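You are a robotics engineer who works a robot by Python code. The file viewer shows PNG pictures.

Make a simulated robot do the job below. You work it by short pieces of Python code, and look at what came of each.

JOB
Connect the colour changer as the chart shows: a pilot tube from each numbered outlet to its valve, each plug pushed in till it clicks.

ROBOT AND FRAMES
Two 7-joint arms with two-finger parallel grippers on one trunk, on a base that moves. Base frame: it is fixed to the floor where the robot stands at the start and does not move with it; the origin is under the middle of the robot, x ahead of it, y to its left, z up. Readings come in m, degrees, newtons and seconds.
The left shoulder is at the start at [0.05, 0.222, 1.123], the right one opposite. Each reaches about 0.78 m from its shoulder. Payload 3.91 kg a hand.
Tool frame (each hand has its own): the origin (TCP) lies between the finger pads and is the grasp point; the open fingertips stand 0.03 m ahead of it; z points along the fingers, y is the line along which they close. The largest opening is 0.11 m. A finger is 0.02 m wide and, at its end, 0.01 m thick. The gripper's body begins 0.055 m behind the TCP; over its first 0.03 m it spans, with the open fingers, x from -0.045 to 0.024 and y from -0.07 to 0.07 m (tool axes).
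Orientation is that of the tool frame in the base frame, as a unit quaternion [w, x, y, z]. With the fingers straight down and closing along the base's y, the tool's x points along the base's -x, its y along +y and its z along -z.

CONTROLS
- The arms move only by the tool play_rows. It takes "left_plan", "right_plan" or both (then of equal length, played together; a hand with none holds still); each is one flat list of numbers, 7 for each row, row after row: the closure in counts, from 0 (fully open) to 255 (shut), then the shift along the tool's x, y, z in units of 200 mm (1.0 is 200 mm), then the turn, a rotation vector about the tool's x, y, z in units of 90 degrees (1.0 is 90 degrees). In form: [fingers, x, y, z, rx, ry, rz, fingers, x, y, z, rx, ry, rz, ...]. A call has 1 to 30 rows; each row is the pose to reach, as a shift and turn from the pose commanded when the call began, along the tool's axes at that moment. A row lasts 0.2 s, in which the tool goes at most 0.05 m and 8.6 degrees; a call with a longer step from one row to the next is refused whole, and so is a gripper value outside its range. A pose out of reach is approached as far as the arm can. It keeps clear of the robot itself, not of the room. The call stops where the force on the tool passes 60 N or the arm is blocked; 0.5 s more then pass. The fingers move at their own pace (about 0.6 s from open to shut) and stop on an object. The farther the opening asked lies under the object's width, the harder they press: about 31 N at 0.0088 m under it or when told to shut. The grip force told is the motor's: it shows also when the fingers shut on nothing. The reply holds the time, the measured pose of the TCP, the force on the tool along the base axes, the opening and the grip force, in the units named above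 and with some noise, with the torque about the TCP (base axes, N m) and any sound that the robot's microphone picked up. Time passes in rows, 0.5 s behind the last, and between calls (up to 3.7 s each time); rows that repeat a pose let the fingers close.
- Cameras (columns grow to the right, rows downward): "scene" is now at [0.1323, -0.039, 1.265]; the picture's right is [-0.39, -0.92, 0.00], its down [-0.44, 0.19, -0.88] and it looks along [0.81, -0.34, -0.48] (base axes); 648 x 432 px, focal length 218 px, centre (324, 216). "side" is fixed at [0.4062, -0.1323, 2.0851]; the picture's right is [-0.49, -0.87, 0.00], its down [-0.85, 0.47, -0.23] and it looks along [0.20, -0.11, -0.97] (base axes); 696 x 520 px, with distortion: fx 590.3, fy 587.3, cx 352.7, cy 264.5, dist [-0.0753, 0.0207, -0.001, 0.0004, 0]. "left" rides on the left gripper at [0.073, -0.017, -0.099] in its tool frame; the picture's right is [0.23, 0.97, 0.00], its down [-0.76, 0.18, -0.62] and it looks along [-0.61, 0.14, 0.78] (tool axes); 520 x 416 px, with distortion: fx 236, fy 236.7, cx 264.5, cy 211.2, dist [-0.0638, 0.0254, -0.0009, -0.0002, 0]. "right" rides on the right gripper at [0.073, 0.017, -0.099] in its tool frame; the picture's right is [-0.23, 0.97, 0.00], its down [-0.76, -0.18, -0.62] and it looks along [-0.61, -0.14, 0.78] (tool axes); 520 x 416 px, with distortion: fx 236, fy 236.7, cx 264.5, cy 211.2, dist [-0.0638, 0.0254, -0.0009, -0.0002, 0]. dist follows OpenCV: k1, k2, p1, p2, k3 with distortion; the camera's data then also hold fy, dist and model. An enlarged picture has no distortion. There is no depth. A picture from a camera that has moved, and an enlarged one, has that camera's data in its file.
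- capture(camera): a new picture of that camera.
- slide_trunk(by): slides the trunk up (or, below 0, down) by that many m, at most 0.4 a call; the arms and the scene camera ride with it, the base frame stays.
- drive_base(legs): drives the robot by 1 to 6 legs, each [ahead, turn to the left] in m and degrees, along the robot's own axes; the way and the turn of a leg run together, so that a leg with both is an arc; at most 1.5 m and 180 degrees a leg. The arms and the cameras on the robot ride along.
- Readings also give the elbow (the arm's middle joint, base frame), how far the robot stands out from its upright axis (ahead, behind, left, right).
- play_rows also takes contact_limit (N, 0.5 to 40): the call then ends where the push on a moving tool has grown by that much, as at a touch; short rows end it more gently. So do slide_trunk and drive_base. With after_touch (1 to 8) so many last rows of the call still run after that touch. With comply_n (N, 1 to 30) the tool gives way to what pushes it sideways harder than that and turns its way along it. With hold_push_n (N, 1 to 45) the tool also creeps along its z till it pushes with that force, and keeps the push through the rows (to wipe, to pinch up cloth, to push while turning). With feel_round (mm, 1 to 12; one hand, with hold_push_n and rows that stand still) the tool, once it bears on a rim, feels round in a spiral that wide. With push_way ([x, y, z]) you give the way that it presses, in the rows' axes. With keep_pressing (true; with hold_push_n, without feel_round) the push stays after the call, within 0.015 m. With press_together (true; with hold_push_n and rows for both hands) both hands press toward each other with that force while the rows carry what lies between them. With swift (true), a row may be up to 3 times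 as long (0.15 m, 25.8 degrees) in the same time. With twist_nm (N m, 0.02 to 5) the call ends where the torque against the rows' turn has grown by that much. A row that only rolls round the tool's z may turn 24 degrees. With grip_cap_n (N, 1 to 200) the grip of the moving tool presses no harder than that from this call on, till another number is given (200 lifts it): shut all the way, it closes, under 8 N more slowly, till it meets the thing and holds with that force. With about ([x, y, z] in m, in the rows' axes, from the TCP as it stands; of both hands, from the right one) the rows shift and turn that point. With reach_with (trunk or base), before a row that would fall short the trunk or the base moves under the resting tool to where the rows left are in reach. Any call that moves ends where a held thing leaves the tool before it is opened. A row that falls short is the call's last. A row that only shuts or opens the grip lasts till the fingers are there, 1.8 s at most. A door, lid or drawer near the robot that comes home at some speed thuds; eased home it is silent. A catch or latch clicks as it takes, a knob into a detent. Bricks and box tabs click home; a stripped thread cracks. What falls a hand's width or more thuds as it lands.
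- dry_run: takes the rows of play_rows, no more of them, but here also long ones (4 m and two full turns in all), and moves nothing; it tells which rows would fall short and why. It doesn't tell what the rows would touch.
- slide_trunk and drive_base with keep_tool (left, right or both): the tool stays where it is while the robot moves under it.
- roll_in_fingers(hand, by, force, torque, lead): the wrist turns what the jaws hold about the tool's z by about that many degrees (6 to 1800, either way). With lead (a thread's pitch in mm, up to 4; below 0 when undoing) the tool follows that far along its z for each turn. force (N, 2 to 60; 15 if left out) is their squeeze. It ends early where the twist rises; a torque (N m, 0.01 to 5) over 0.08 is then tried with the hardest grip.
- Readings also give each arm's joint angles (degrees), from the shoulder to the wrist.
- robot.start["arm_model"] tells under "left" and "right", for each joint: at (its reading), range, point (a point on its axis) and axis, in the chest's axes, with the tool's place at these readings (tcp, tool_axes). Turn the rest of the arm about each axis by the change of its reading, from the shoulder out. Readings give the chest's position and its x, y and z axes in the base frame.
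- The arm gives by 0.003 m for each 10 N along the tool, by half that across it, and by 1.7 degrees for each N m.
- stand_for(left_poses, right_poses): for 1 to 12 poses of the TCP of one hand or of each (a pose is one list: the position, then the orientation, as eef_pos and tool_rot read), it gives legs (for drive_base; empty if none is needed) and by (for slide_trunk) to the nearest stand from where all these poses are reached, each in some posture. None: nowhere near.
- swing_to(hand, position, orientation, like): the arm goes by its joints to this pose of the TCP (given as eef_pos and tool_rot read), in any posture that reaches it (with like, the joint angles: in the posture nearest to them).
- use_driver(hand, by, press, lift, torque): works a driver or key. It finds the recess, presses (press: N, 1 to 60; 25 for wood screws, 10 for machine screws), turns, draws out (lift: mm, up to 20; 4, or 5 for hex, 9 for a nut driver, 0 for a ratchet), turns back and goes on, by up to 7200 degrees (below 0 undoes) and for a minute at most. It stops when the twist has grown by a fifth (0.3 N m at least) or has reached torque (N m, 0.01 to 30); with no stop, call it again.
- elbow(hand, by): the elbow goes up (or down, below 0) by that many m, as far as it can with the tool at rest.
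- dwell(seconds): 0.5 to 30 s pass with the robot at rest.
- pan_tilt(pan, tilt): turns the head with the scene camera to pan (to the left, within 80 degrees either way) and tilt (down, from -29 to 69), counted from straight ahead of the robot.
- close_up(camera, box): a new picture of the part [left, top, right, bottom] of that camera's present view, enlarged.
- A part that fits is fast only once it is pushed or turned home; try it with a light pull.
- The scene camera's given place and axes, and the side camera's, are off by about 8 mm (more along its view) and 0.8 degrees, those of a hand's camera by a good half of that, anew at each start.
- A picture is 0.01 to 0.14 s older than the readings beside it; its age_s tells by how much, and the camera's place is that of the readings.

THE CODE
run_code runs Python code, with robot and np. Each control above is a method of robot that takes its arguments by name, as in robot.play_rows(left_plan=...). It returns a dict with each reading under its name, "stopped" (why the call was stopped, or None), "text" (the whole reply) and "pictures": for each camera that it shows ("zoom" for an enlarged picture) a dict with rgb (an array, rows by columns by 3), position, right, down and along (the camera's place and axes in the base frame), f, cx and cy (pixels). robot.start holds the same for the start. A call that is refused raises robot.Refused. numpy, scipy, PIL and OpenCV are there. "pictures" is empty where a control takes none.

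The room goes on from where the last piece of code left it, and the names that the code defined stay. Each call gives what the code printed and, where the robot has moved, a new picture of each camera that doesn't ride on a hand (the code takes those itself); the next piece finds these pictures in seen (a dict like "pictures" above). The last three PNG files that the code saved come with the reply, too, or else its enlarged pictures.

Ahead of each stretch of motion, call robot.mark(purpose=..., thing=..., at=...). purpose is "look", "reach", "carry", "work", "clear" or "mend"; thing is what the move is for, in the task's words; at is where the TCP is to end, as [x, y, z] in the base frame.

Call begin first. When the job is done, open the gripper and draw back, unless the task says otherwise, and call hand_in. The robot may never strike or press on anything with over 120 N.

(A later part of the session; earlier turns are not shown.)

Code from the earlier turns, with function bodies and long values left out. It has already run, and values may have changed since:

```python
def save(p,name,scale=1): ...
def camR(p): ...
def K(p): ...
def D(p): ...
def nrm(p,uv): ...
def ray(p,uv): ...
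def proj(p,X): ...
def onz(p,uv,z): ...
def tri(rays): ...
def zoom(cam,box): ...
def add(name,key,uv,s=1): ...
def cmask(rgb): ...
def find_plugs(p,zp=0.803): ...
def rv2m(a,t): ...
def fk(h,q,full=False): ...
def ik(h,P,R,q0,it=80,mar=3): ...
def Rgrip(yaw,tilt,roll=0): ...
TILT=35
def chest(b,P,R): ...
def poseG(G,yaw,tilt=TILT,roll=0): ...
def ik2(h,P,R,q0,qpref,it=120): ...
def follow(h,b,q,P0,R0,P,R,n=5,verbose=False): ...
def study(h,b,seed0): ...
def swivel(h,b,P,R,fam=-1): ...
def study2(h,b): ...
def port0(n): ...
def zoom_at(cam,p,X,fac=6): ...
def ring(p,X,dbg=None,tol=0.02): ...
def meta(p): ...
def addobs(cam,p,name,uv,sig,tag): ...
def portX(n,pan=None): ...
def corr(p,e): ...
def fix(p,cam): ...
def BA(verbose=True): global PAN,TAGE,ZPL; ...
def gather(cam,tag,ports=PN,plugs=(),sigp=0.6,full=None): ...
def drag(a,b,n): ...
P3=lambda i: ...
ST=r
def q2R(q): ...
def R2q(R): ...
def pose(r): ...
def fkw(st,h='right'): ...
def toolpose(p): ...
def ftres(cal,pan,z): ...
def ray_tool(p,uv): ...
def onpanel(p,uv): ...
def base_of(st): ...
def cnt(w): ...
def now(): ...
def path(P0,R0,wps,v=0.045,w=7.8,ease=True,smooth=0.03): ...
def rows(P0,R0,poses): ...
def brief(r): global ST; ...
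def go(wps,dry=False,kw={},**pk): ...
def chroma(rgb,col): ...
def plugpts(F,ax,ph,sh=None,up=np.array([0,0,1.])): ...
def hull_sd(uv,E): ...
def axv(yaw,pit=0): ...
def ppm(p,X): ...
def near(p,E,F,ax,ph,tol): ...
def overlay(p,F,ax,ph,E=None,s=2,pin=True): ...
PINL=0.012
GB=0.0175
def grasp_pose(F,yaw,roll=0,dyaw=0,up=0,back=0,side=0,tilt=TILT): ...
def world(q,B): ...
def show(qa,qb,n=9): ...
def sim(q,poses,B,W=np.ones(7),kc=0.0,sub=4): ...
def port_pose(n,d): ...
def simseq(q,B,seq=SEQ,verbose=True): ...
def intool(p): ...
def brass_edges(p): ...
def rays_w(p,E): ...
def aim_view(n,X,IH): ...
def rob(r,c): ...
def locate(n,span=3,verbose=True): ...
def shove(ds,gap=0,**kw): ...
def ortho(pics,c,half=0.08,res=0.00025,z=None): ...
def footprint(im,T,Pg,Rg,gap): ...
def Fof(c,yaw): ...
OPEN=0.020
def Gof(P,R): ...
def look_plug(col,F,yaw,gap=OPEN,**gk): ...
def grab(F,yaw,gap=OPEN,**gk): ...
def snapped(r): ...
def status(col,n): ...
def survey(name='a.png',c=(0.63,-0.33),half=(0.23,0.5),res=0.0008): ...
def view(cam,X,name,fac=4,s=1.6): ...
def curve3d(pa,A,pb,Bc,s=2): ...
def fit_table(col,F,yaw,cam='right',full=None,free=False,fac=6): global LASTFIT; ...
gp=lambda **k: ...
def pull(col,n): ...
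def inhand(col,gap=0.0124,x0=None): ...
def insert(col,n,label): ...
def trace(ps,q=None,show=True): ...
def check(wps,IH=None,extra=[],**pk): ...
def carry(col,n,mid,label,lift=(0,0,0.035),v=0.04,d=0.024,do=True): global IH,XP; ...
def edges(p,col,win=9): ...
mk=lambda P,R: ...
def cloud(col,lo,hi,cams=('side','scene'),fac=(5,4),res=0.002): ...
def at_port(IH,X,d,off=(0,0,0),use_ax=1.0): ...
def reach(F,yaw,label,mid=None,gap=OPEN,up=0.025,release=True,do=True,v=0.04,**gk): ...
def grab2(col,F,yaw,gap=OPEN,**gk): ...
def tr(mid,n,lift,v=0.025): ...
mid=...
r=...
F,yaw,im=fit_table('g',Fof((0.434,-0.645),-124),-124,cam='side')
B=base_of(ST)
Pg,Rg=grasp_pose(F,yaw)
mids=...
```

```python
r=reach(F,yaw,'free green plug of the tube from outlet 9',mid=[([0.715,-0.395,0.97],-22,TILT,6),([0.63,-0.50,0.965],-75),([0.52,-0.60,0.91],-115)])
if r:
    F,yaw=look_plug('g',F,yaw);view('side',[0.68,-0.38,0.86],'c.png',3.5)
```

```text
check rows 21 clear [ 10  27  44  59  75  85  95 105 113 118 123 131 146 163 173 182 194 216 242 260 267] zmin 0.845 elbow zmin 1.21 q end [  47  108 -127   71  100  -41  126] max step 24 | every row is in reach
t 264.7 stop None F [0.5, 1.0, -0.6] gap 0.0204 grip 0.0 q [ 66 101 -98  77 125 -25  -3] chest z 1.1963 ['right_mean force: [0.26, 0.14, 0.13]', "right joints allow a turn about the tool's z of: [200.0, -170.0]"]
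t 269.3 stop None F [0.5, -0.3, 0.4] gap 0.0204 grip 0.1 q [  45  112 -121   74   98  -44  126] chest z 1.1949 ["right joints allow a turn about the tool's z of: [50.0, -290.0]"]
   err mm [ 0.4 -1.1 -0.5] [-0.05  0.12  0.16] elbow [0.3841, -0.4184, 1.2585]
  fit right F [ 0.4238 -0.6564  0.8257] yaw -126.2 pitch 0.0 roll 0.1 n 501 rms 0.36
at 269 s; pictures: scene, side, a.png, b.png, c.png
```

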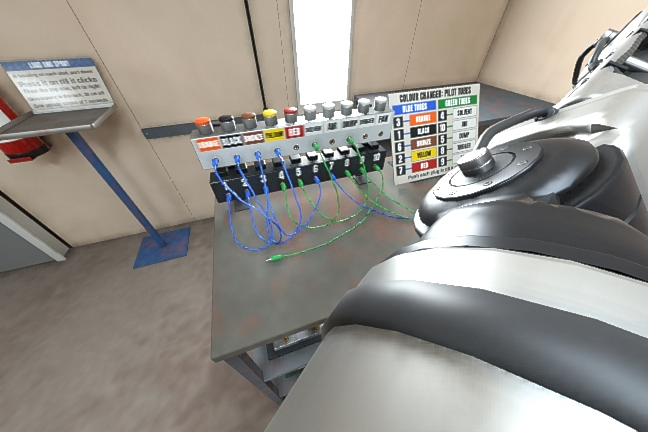

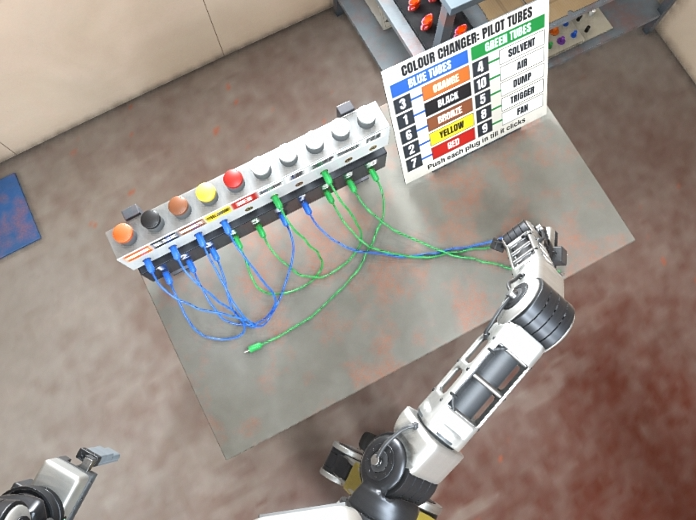

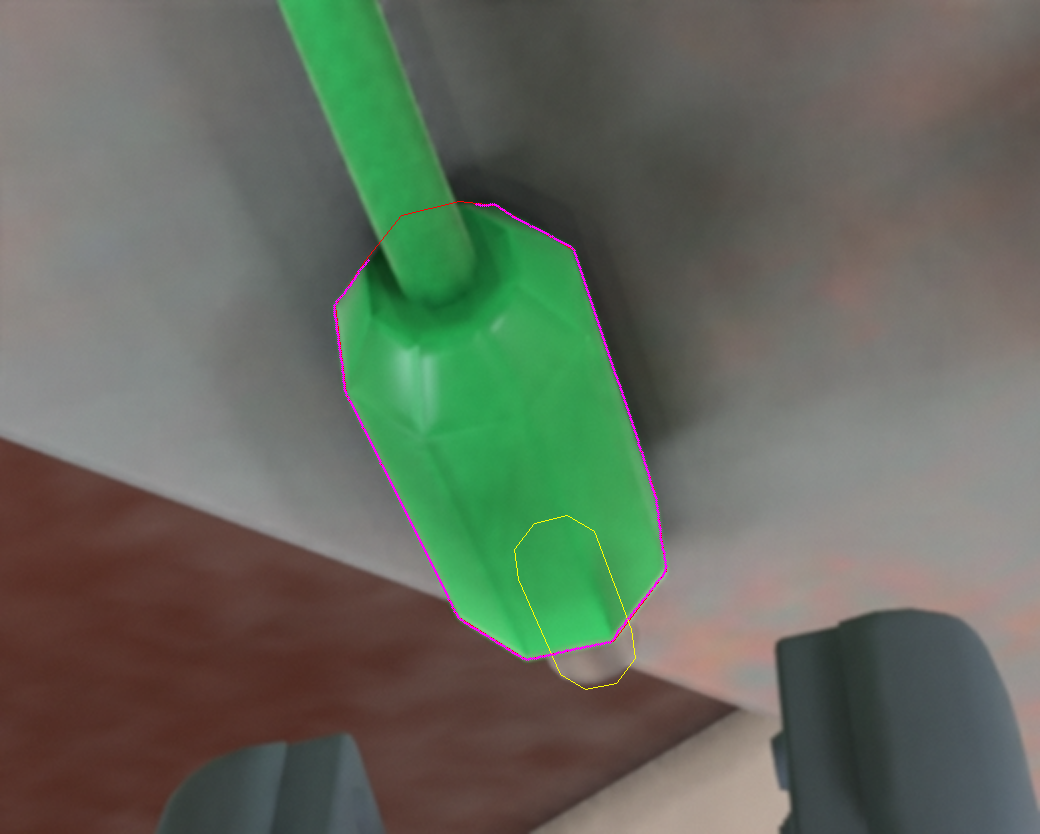

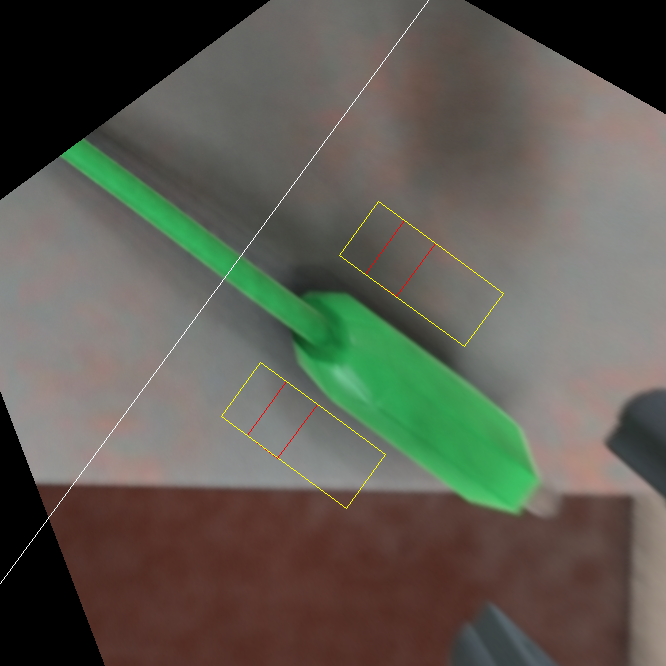

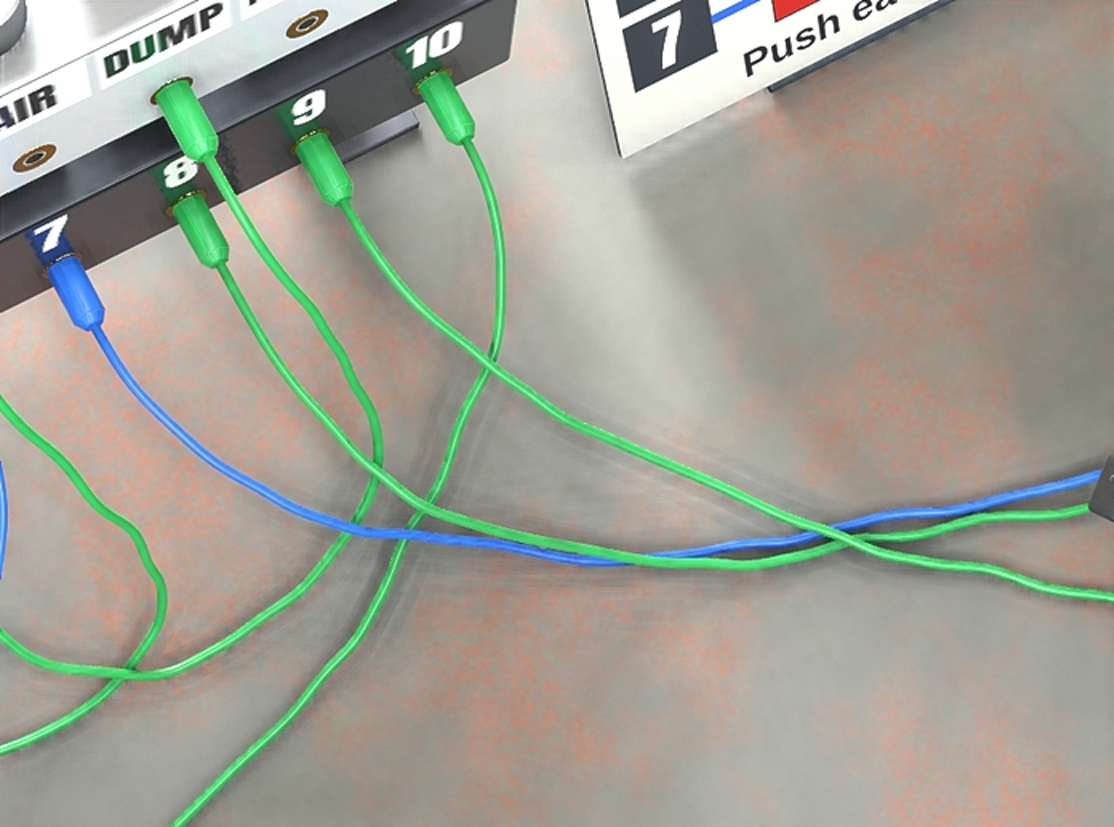

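```python
r=grab2('g',F,yaw,back=-0.002)
mid=[([0.53,-0.63,0.865],-102),([0.64,-0.56,0.91],-62),([0.715,-0.45,0.975],-22),([0.755,-0.405,1.007],-4)]
if r:
    I0=inhand('g');save(I0['im'],'c.png');tr(mid,'V10',(0.012,0.012,0.018),v=0.025)
```

```text
t 270.6 stop None F [-0.2, -0.2, 0.5] gap 0.0204 grip 0.1 q [  46  108 -127   72  100  -41  126] chest z 1.1949 ["right joints allow a turn about the tool's z of: [40.0, -300.0]"]
  fit right F [ 0.4231 -0.6579  0.8247] yaw -126.0 pitch 0.7 roll 0.8 n 481 rms 0.58
  left to go: along 1.1 side -0.3 up -0.9 mm, yaw 0.2
t 271.3 stop None F [-0.6, 0.1, -0.4] gap 0.0116 grip 31.2 q [  47  108 -127   72  100  -41  126] chest z 1.1949 ["right joints allow a turn about the tool's z of: [50.0, -300.0]"]
  in hand: fwd/side/up mm [-2.55 -0.19 -0.45] yaw/pitch/roll [0.4 0.5 0.5] score 264 rms 1.03
  check rows 21 clear [266 259 241 224 208 197 187 170 155 139 127 120 114 103  91  77  62  47  31  18  11] zmin 0.836 elbow zmin 1.24 q end [ 44 110 -65  81 100 -41  13] max step 13 | every row is in reach
    q6 [-42, -44, -44, -44, -43, -42, -41, -40, -38, -36, -35, -33, -31, -30, -28, -26, -26, -28, -32, -35, -36] q5 [99, 96, 92, 88, 84, 80, 75, 72, 69, 67, 67, 66, 67, 69, 73, 78, 85, 92, 98, 100, 100]
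at 271 s; pictures: scene, side, a.png, c.png
```

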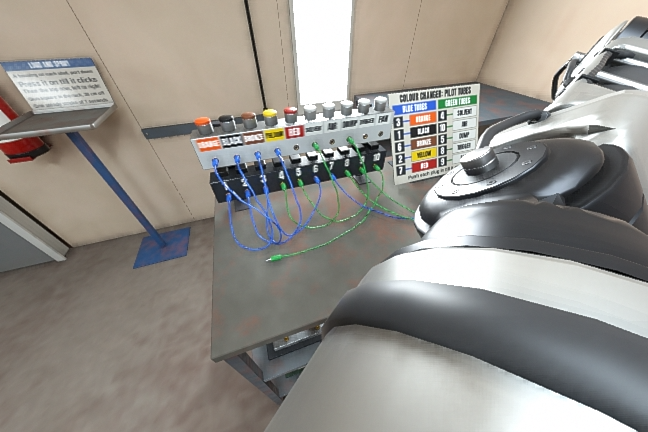

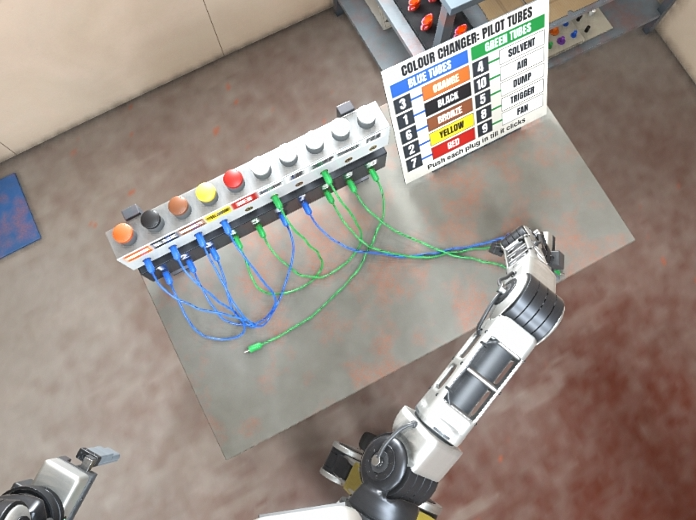

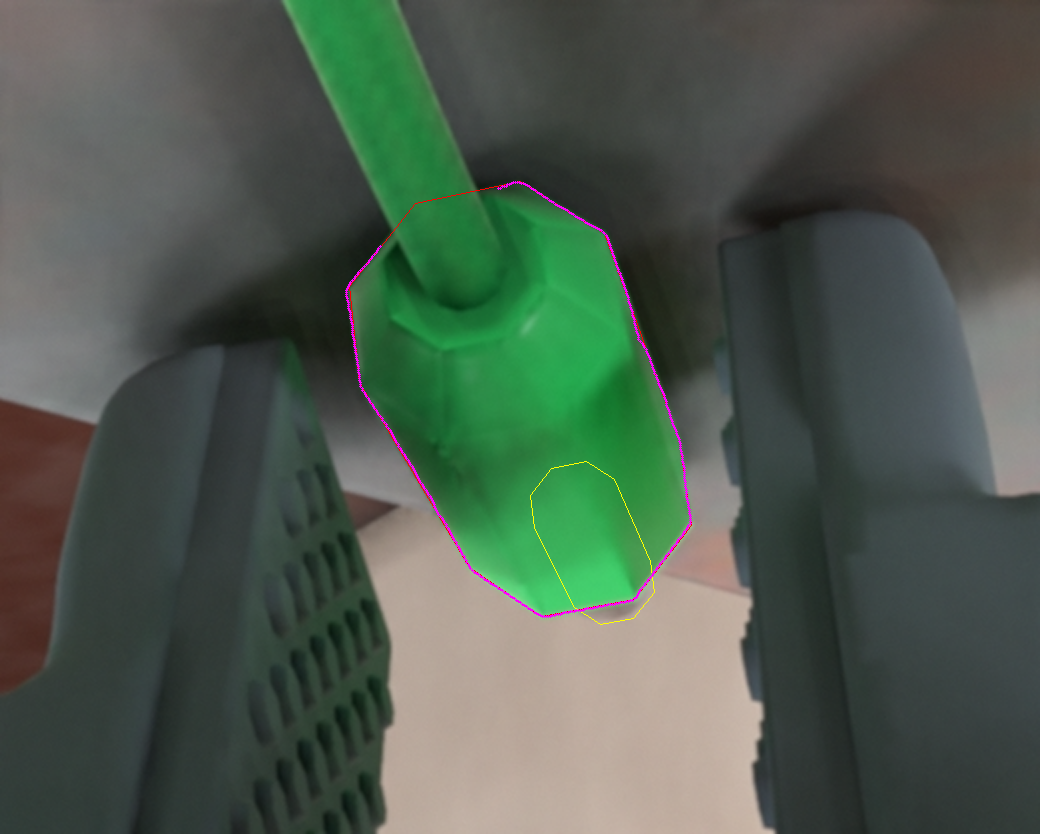

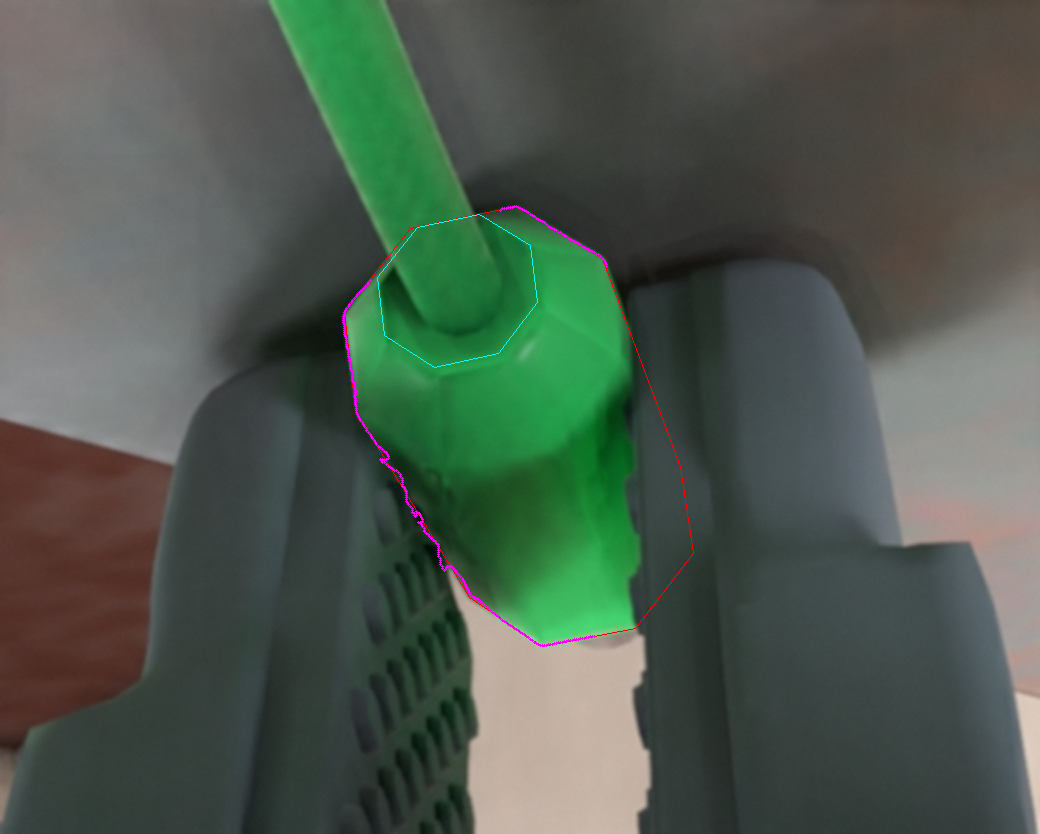

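```python
ok=carry('g','V10',mid,'green tube from outlet 9 to the FAN valve',lift=(0.012,0.012,0.018),v=0.025)
```

```text
in hand: fwd/side/up mm [-2.54 -0.19 -0.46] yaw/pitch/roll [0.5 0.5 0.5] score 264 rms 0.98
  check rows 21 clear [266 259 241 224 208 197 187 170 155 139 127 120 114 103  91  77  62  47  31  18  11] zmin 0.836 elbow zmin 1.24 q end [ 44 110 -65  81 100 -41  13] max step 13 | every row is in reach
t 276.0 stop None F [-0.6, -1.0, 1.0] gap 0.0116 grip 30.9 q [ 44 116 -69  89 101 -36  16] chest z 1.1978 ["right joints allow a turn about the tool's z of: [190.0, -180.0]"]
   rows 21 err mm [-0.3 -0.8  1.9] deg [-0.16 -0.2  -0.17]
  in hand: fwd/side/up mm [-1.67 -0.24 -0.94] yaw/pitch/roll [0.1 0.9 0.7] score 263 rms 0.75
  port V10 offset mm [ 1.18 -1.21  0.61] pts [('V7', 436, 0.22), ('V8', 267, 0.09), ('V9', 378, 0.06), ('V10', 101, 0.13)]
  tip to port: along -15.07 lat -0.96 up 1.60 mm; axis yaw -1.0 pitch 0.6
at 276 s; pictures: scene, side, c.png, a.png, b.png
```

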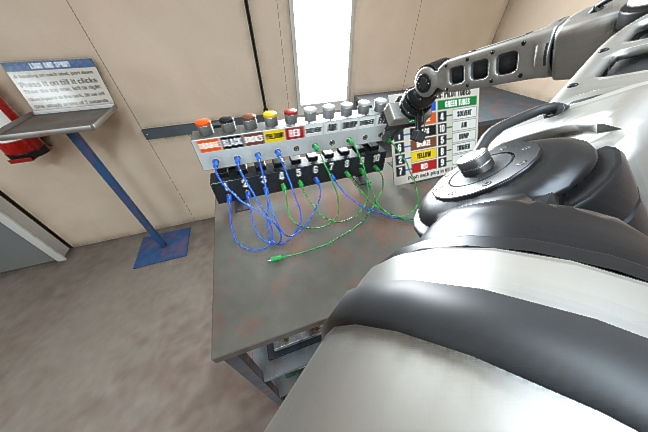

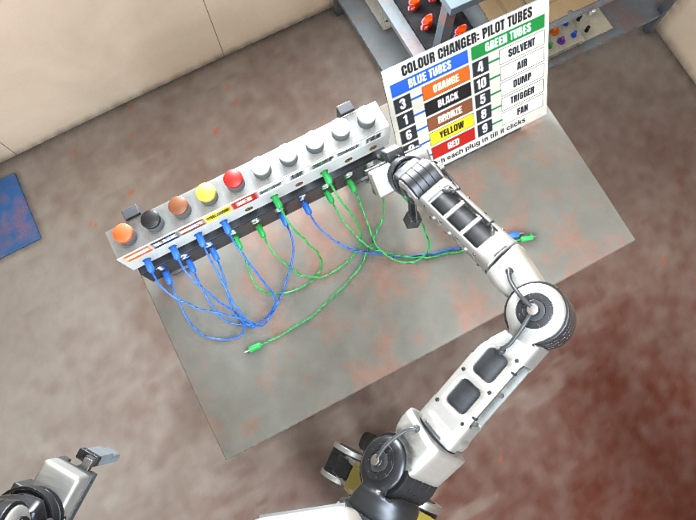

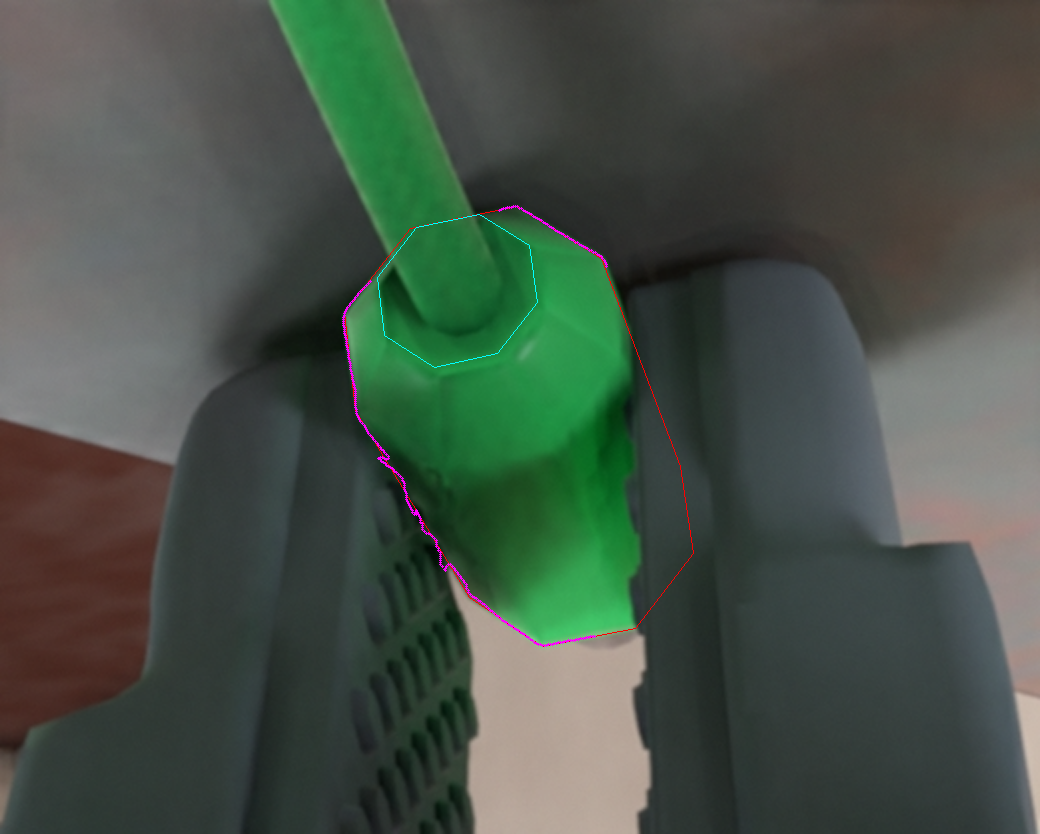

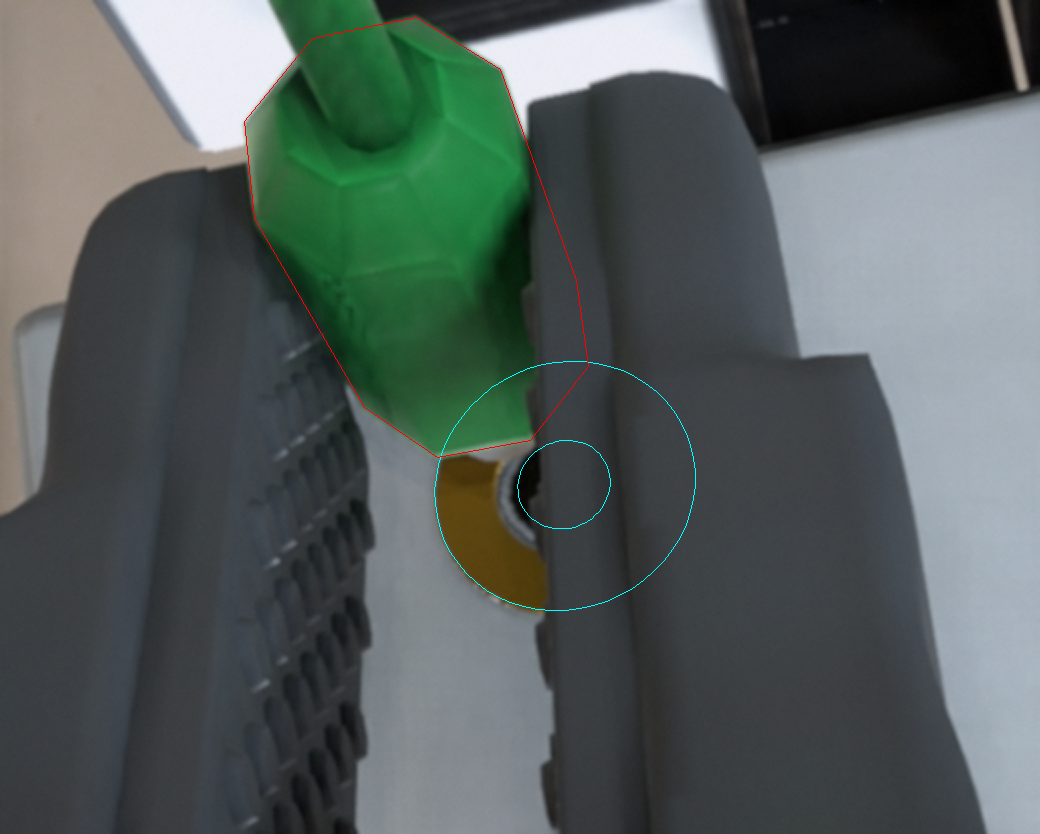

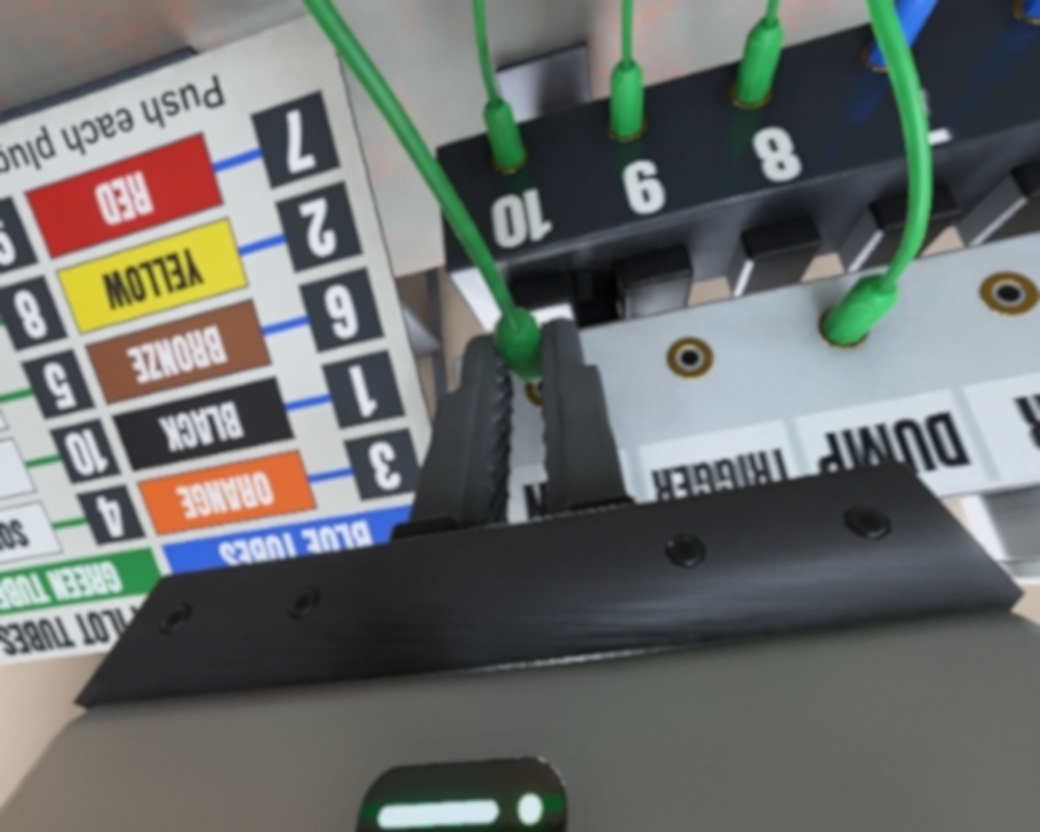

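```python
r=insert('g','V10','green plug into the FAN valve')
if snapped(r): r=pull('g','V10')
survey('b.png');view('scene',[0.68,-0.38,0.88],'c.png',3.5);
```

```text
t 278.4 stop None F [-15.8, 2.5, 2.1] gap 0.0116 grip 31.6 q [ 44 110 -65  80 102 -41  11] chest z 1.1972 ["right joints allow a turn about the tool's z of: [190.0, -180.0]", 'heard: snap']
  in hand: fwd/side/up mm [-2.29 -0.04 -0.24] yaw/pitch/roll [2.1 5.7 1.1] score 232 rms 1.23
  tip to port: along 10.63 lat 1.38 up 3.27 mm; axis yaw 1.9 pitch 4.2
t 279.5 stop None F [4.0, -1.2, 1.5] gap 0.0116 grip 31.2 q [ 44 111 -66  82 101 -39  12] chest z 1.1985 ['right_mean force: [3.59, -1.42, 1.28]', "right joints allow a turn about the tool's z of: [190.0, -180.0]"]
  in hand: fwd/side/up mm [-1.87 -0.24 -0.77] yaw/pitch/roll [0.6 2.  0.8] score 262 rms 1.24
  tip to port: along 11.12 lat 0.40 up 1.04 mm; axis yaw 0.3 pitch 1.5
   g [ 0.606 -0.   ] yaw 84 area 451
   b [ 0.548 -0.618] yaw 67 area 309
   g [ 0.529 -0.637] yaw -106 area 465
at 280 s; pictures: scene, side, a.png, b.png, c.png
```

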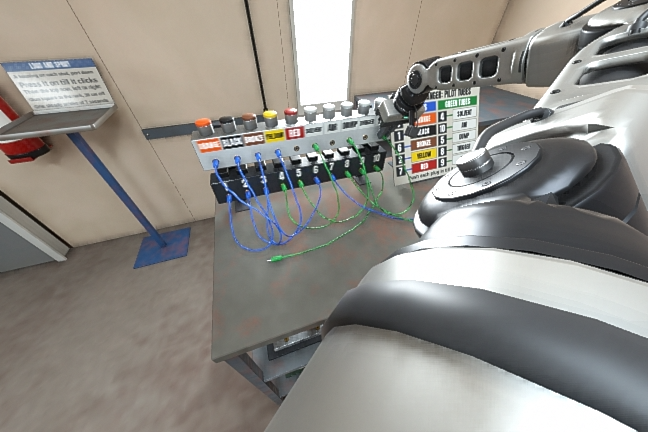

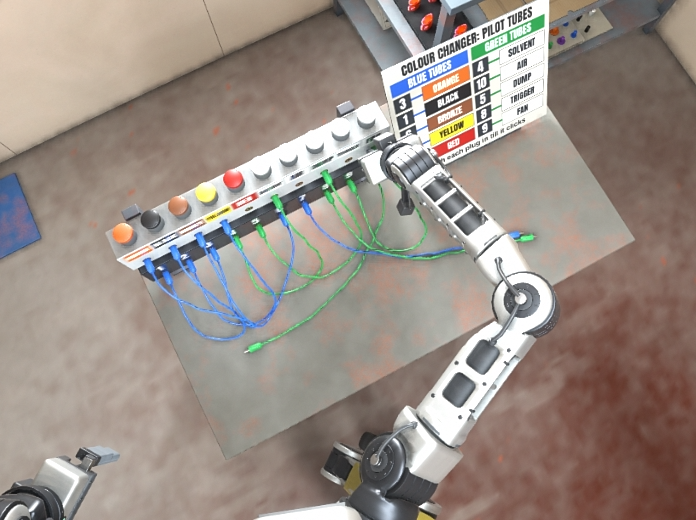

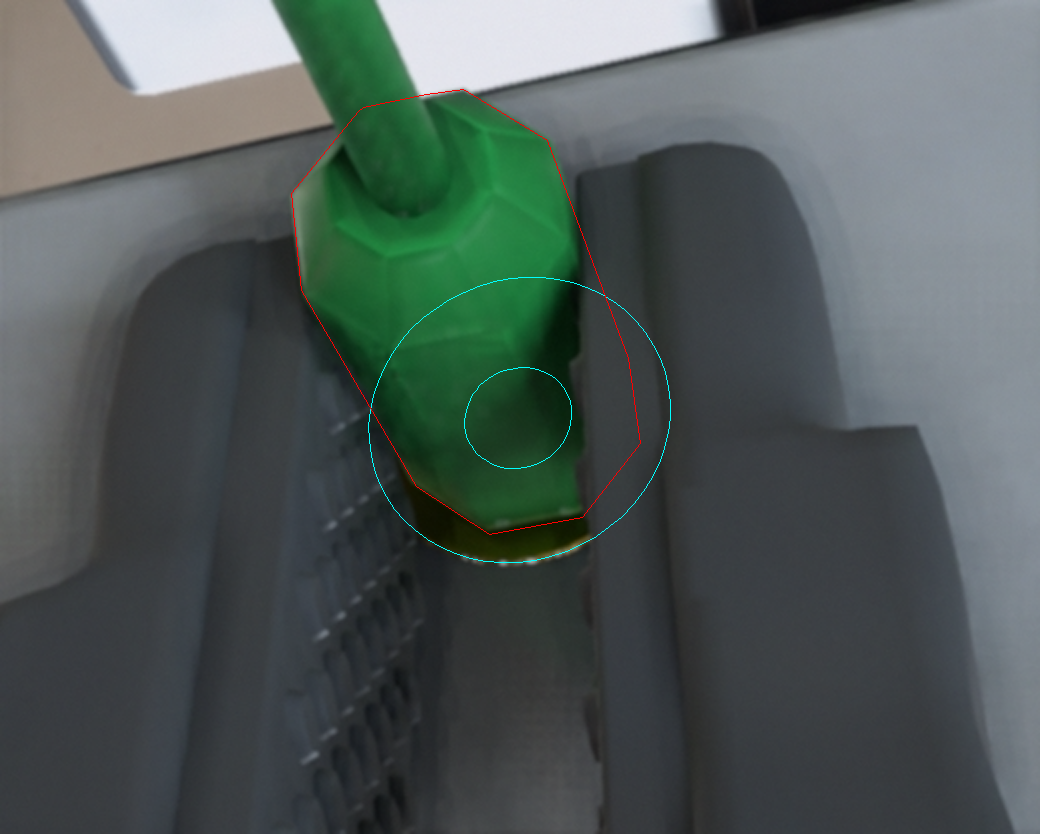

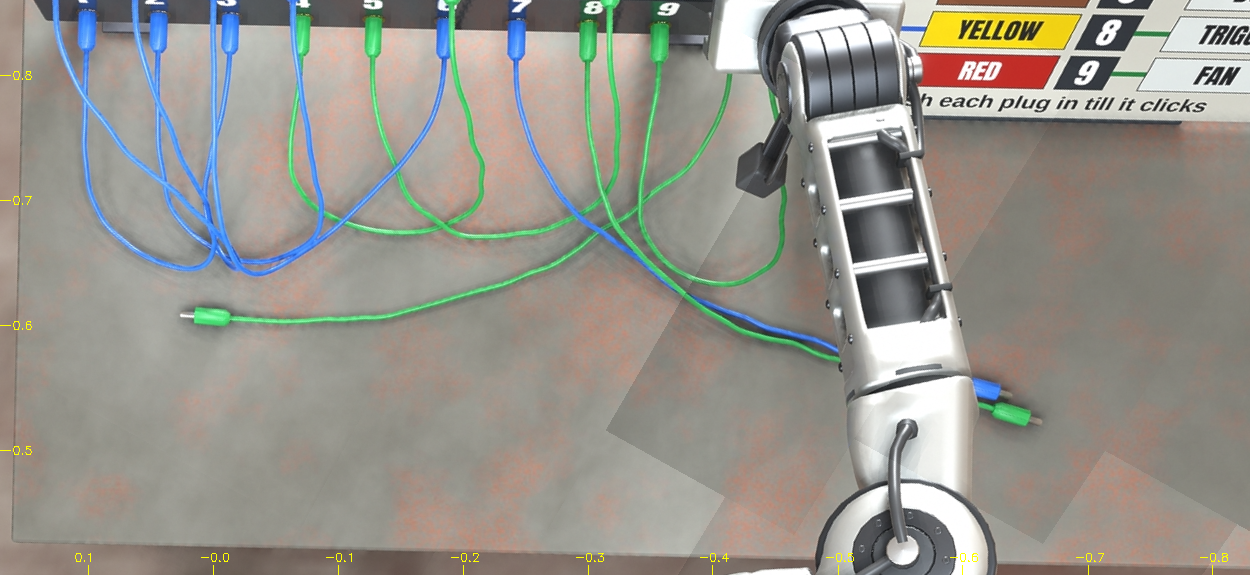

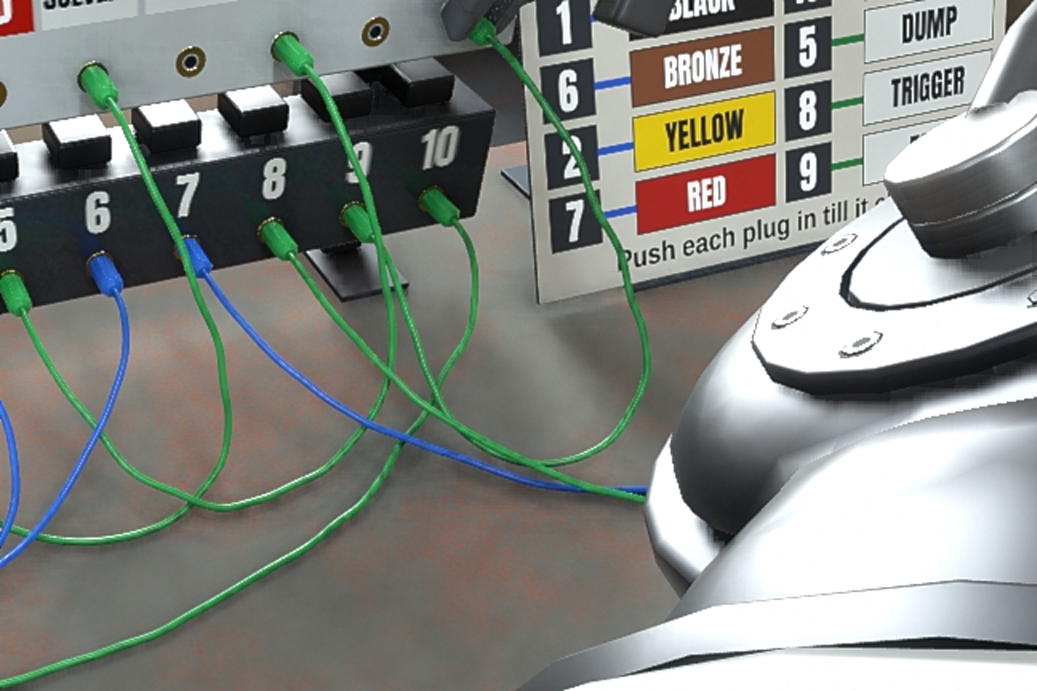

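```python
F,yaw,im=fit_table('g',Fof((0.529,-0.637),-106),-106,cam='side')
r=reach(F,yaw,'free green plug of the tube from outlet 8',mid=[([0.70,-0.43,1.045],-20),([0.58,-0.57,0.95],-80)])
if r:
    F,yaw=look_plug('g',F,yaw);view('side',[0.68,-0.38,0.86],'c.png',3.5)
```

```text
fit side F [ 0.5244 -0.6501  0.8249] yaw -106.3 pitch 0.0 roll 0.0 n 179 rms 0.18
  check rows 17 clear [  8  25  50  76  96 109 121 135 142 151 159 169 180 191 193 195 196] zmin 0.845 elbow zmin 1.23 q end [  41  103 -115   69   90  -39  119] max step 13 | every row is in reach
t 280.5 stop None F [0.7, -0.4, 0.4] gap 0.0207 grip 0.0 q [ 44 111 -66  82 101 -39  12] chest z 1.1985 ['right_mean force: [0.22, -0.5, -0.16]', "right joints allow a turn about the tool's z of: [190.0, -180.0]"]
t 284.4 stop None F [0.2, 0.8, -0.1] gap 0.0207 grip 0.1 q [  38  107 -109   72   90  -41  118] chest z 1.1985 ["right joints allow a turn about the tool's z of: [50.0, -290.0]"]
   err mm [-3.2  1.4 -1.1] [0.31 0.38 0.21] elbow [0.4084, -0.4085, 1.2492]
  fit right F [ 0.5222 -0.6501  0.8252] yaw -106.6 pitch 0.1 roll 0.6 n 510 rms 0.94
at 284 s; pictures: scene, side, a.png, b.png, c.png
```

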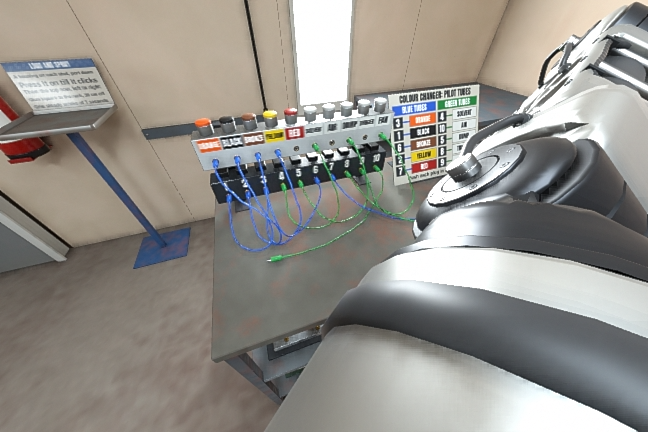

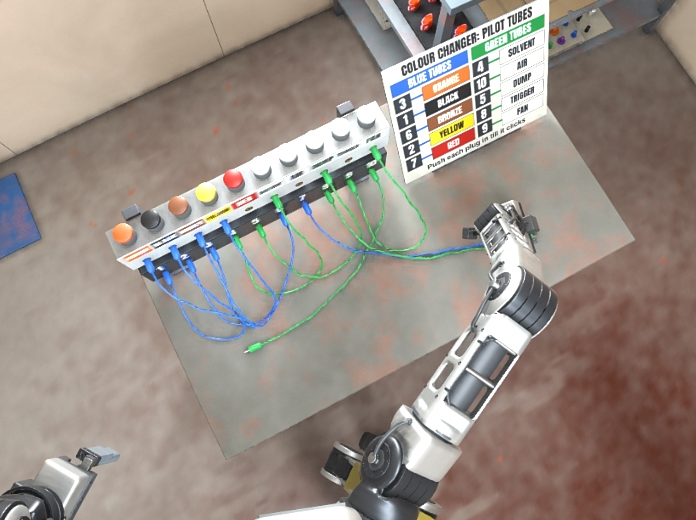

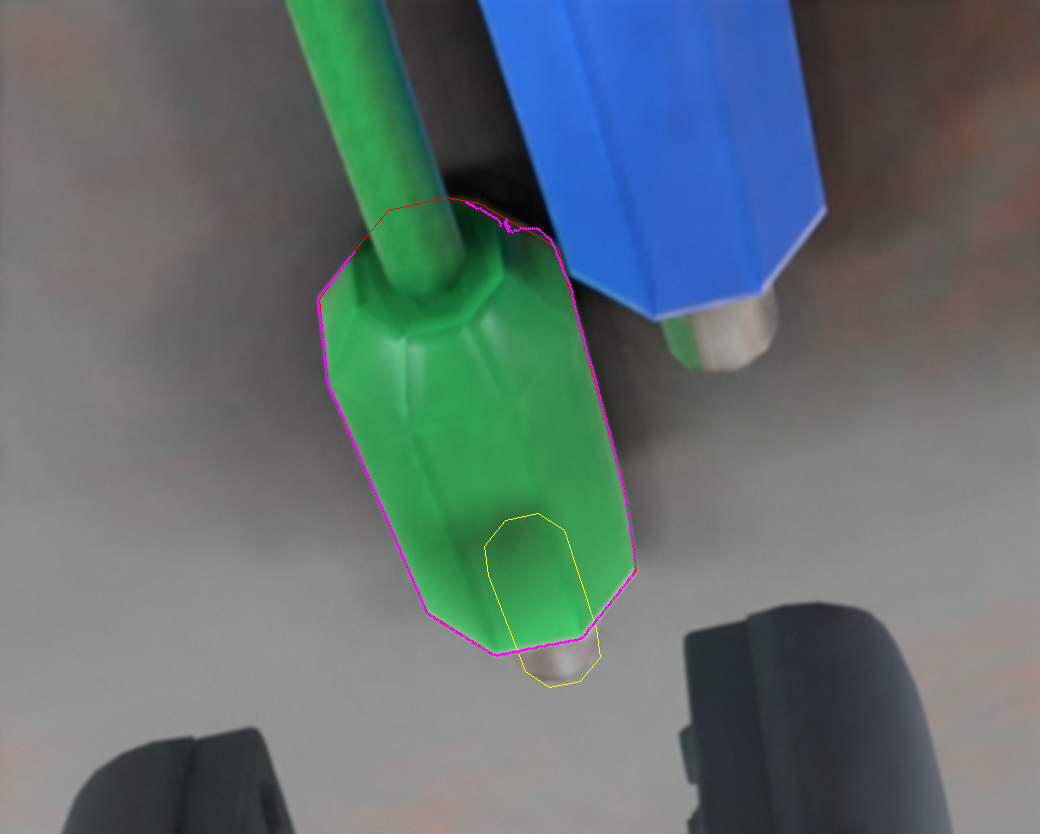

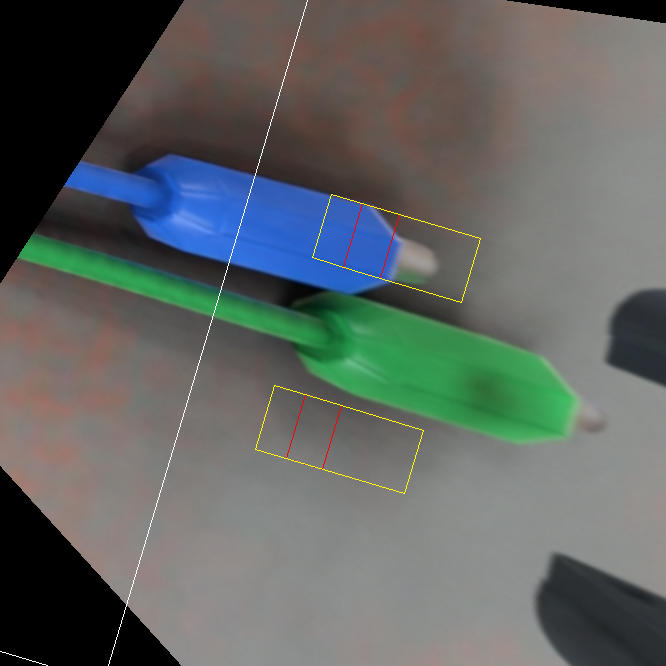

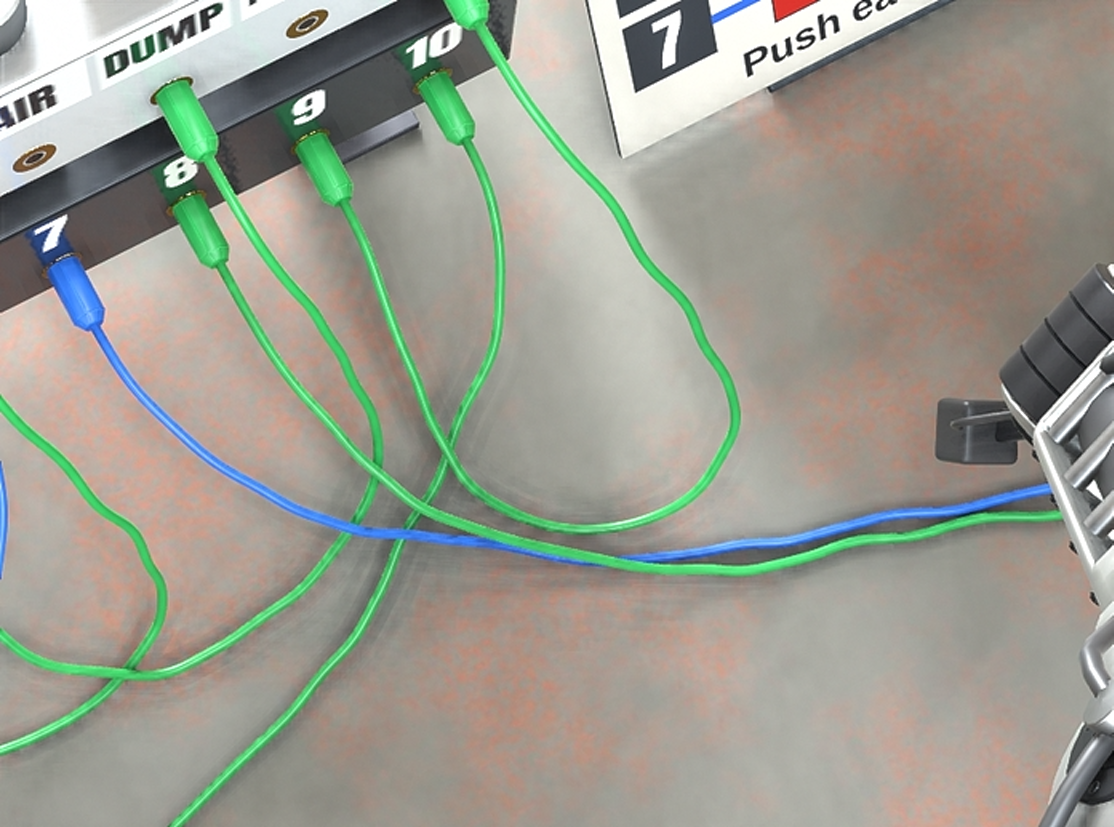

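```python
P,R,pc=now()
Fb,yb,im=fit_table('b',Fof((0.547,-0.613),-104),-104,full=pc,free=True,fac=5);save(im,'a.png')
ax=axv(np.radians(yaw));lf=np.array([-ax[1],ax[0],0]);G=F-GB*ax
for nm,X in(('front',Fb),('tip',Fb+PINL*axv(np.radians(yb)))): print(nm,'along %.1f left %.1f'%((X-G)@ax*1e3,(X-G)@lf*1e3))
print('hand G',((Gof(P,R)-G)@ax*1e3).round(1),((Gof(P,R)-G)@lf*1e3).round(1),((Gof(P,R)-G)[2]*1e3).round(1))
```

```text
fit right F [ 0.5436 -0.6248  0.8264] yaw -104.7 pitch -0.8 roll 1.2 n 573 rms 0.45
front along -12.9 left 13.3
tip along -0.9 left 13.7
hand G -1.2 -1.5 23.5
at 284 s; pictures: a.png
```

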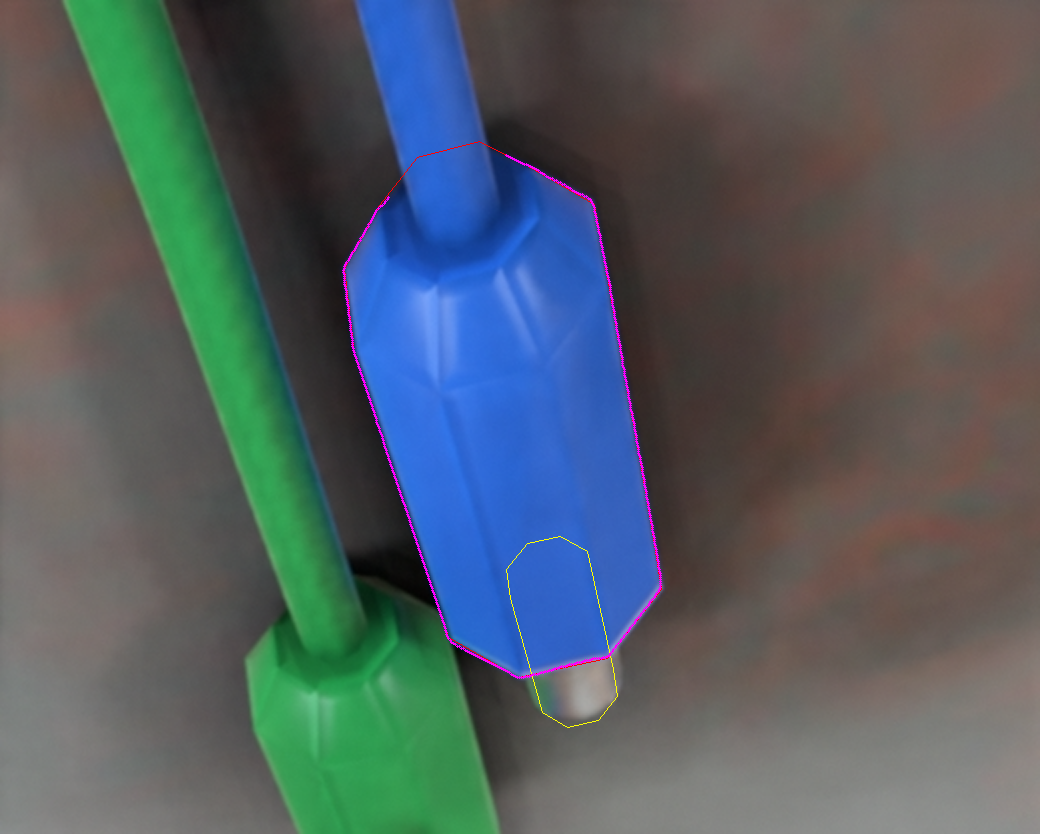

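```python
P,R,_=now();Pg,Rg=grasp_pose(F,yaw,back=-0.0015,side=0.0005)
ps=[(Pg+ax*a+[0,0,h],Rg,OPEN) for a,h in((0.002,0.021),(0.008,0.015),(0.0105,0.008),(0.010,0.002),(0.006,0.0006),(0.002,0.0003),(0,0))]
r=brief(robot.play_rows(right_plan=rows(P,R,ps),contact_limit=6))
P,R,pc=now();F2,y2,im=fit_table('g',F,yaw,full=pc,free=True);save(im,'a.png')
d=grasp_pose(F2,y2,back=-0.001)[0]-P;print('left to go: along %.1f side %.1f up %.1f'%(d@ax*1e3,d@lf*1e3,d[2]*1e3))
```

```text
t 286.4 stop None F [0.3, 0.7, 0.2] gap 0.0207 grip 0.0 q [  38  103 -112   68   92  -38  119] chest z 1.1985 ["right joints allow a turn about the tool's z of: [50.0, -290.0]"]
  fit right F [ 0.5228 -0.6514  0.8252] yaw -106.5 pitch 0.6 roll 0.5 n 476 rms 0.73
left to go: along -1.5 side -0.7 up -1.9
at 286 s; pictures: scene, side, a.png
```

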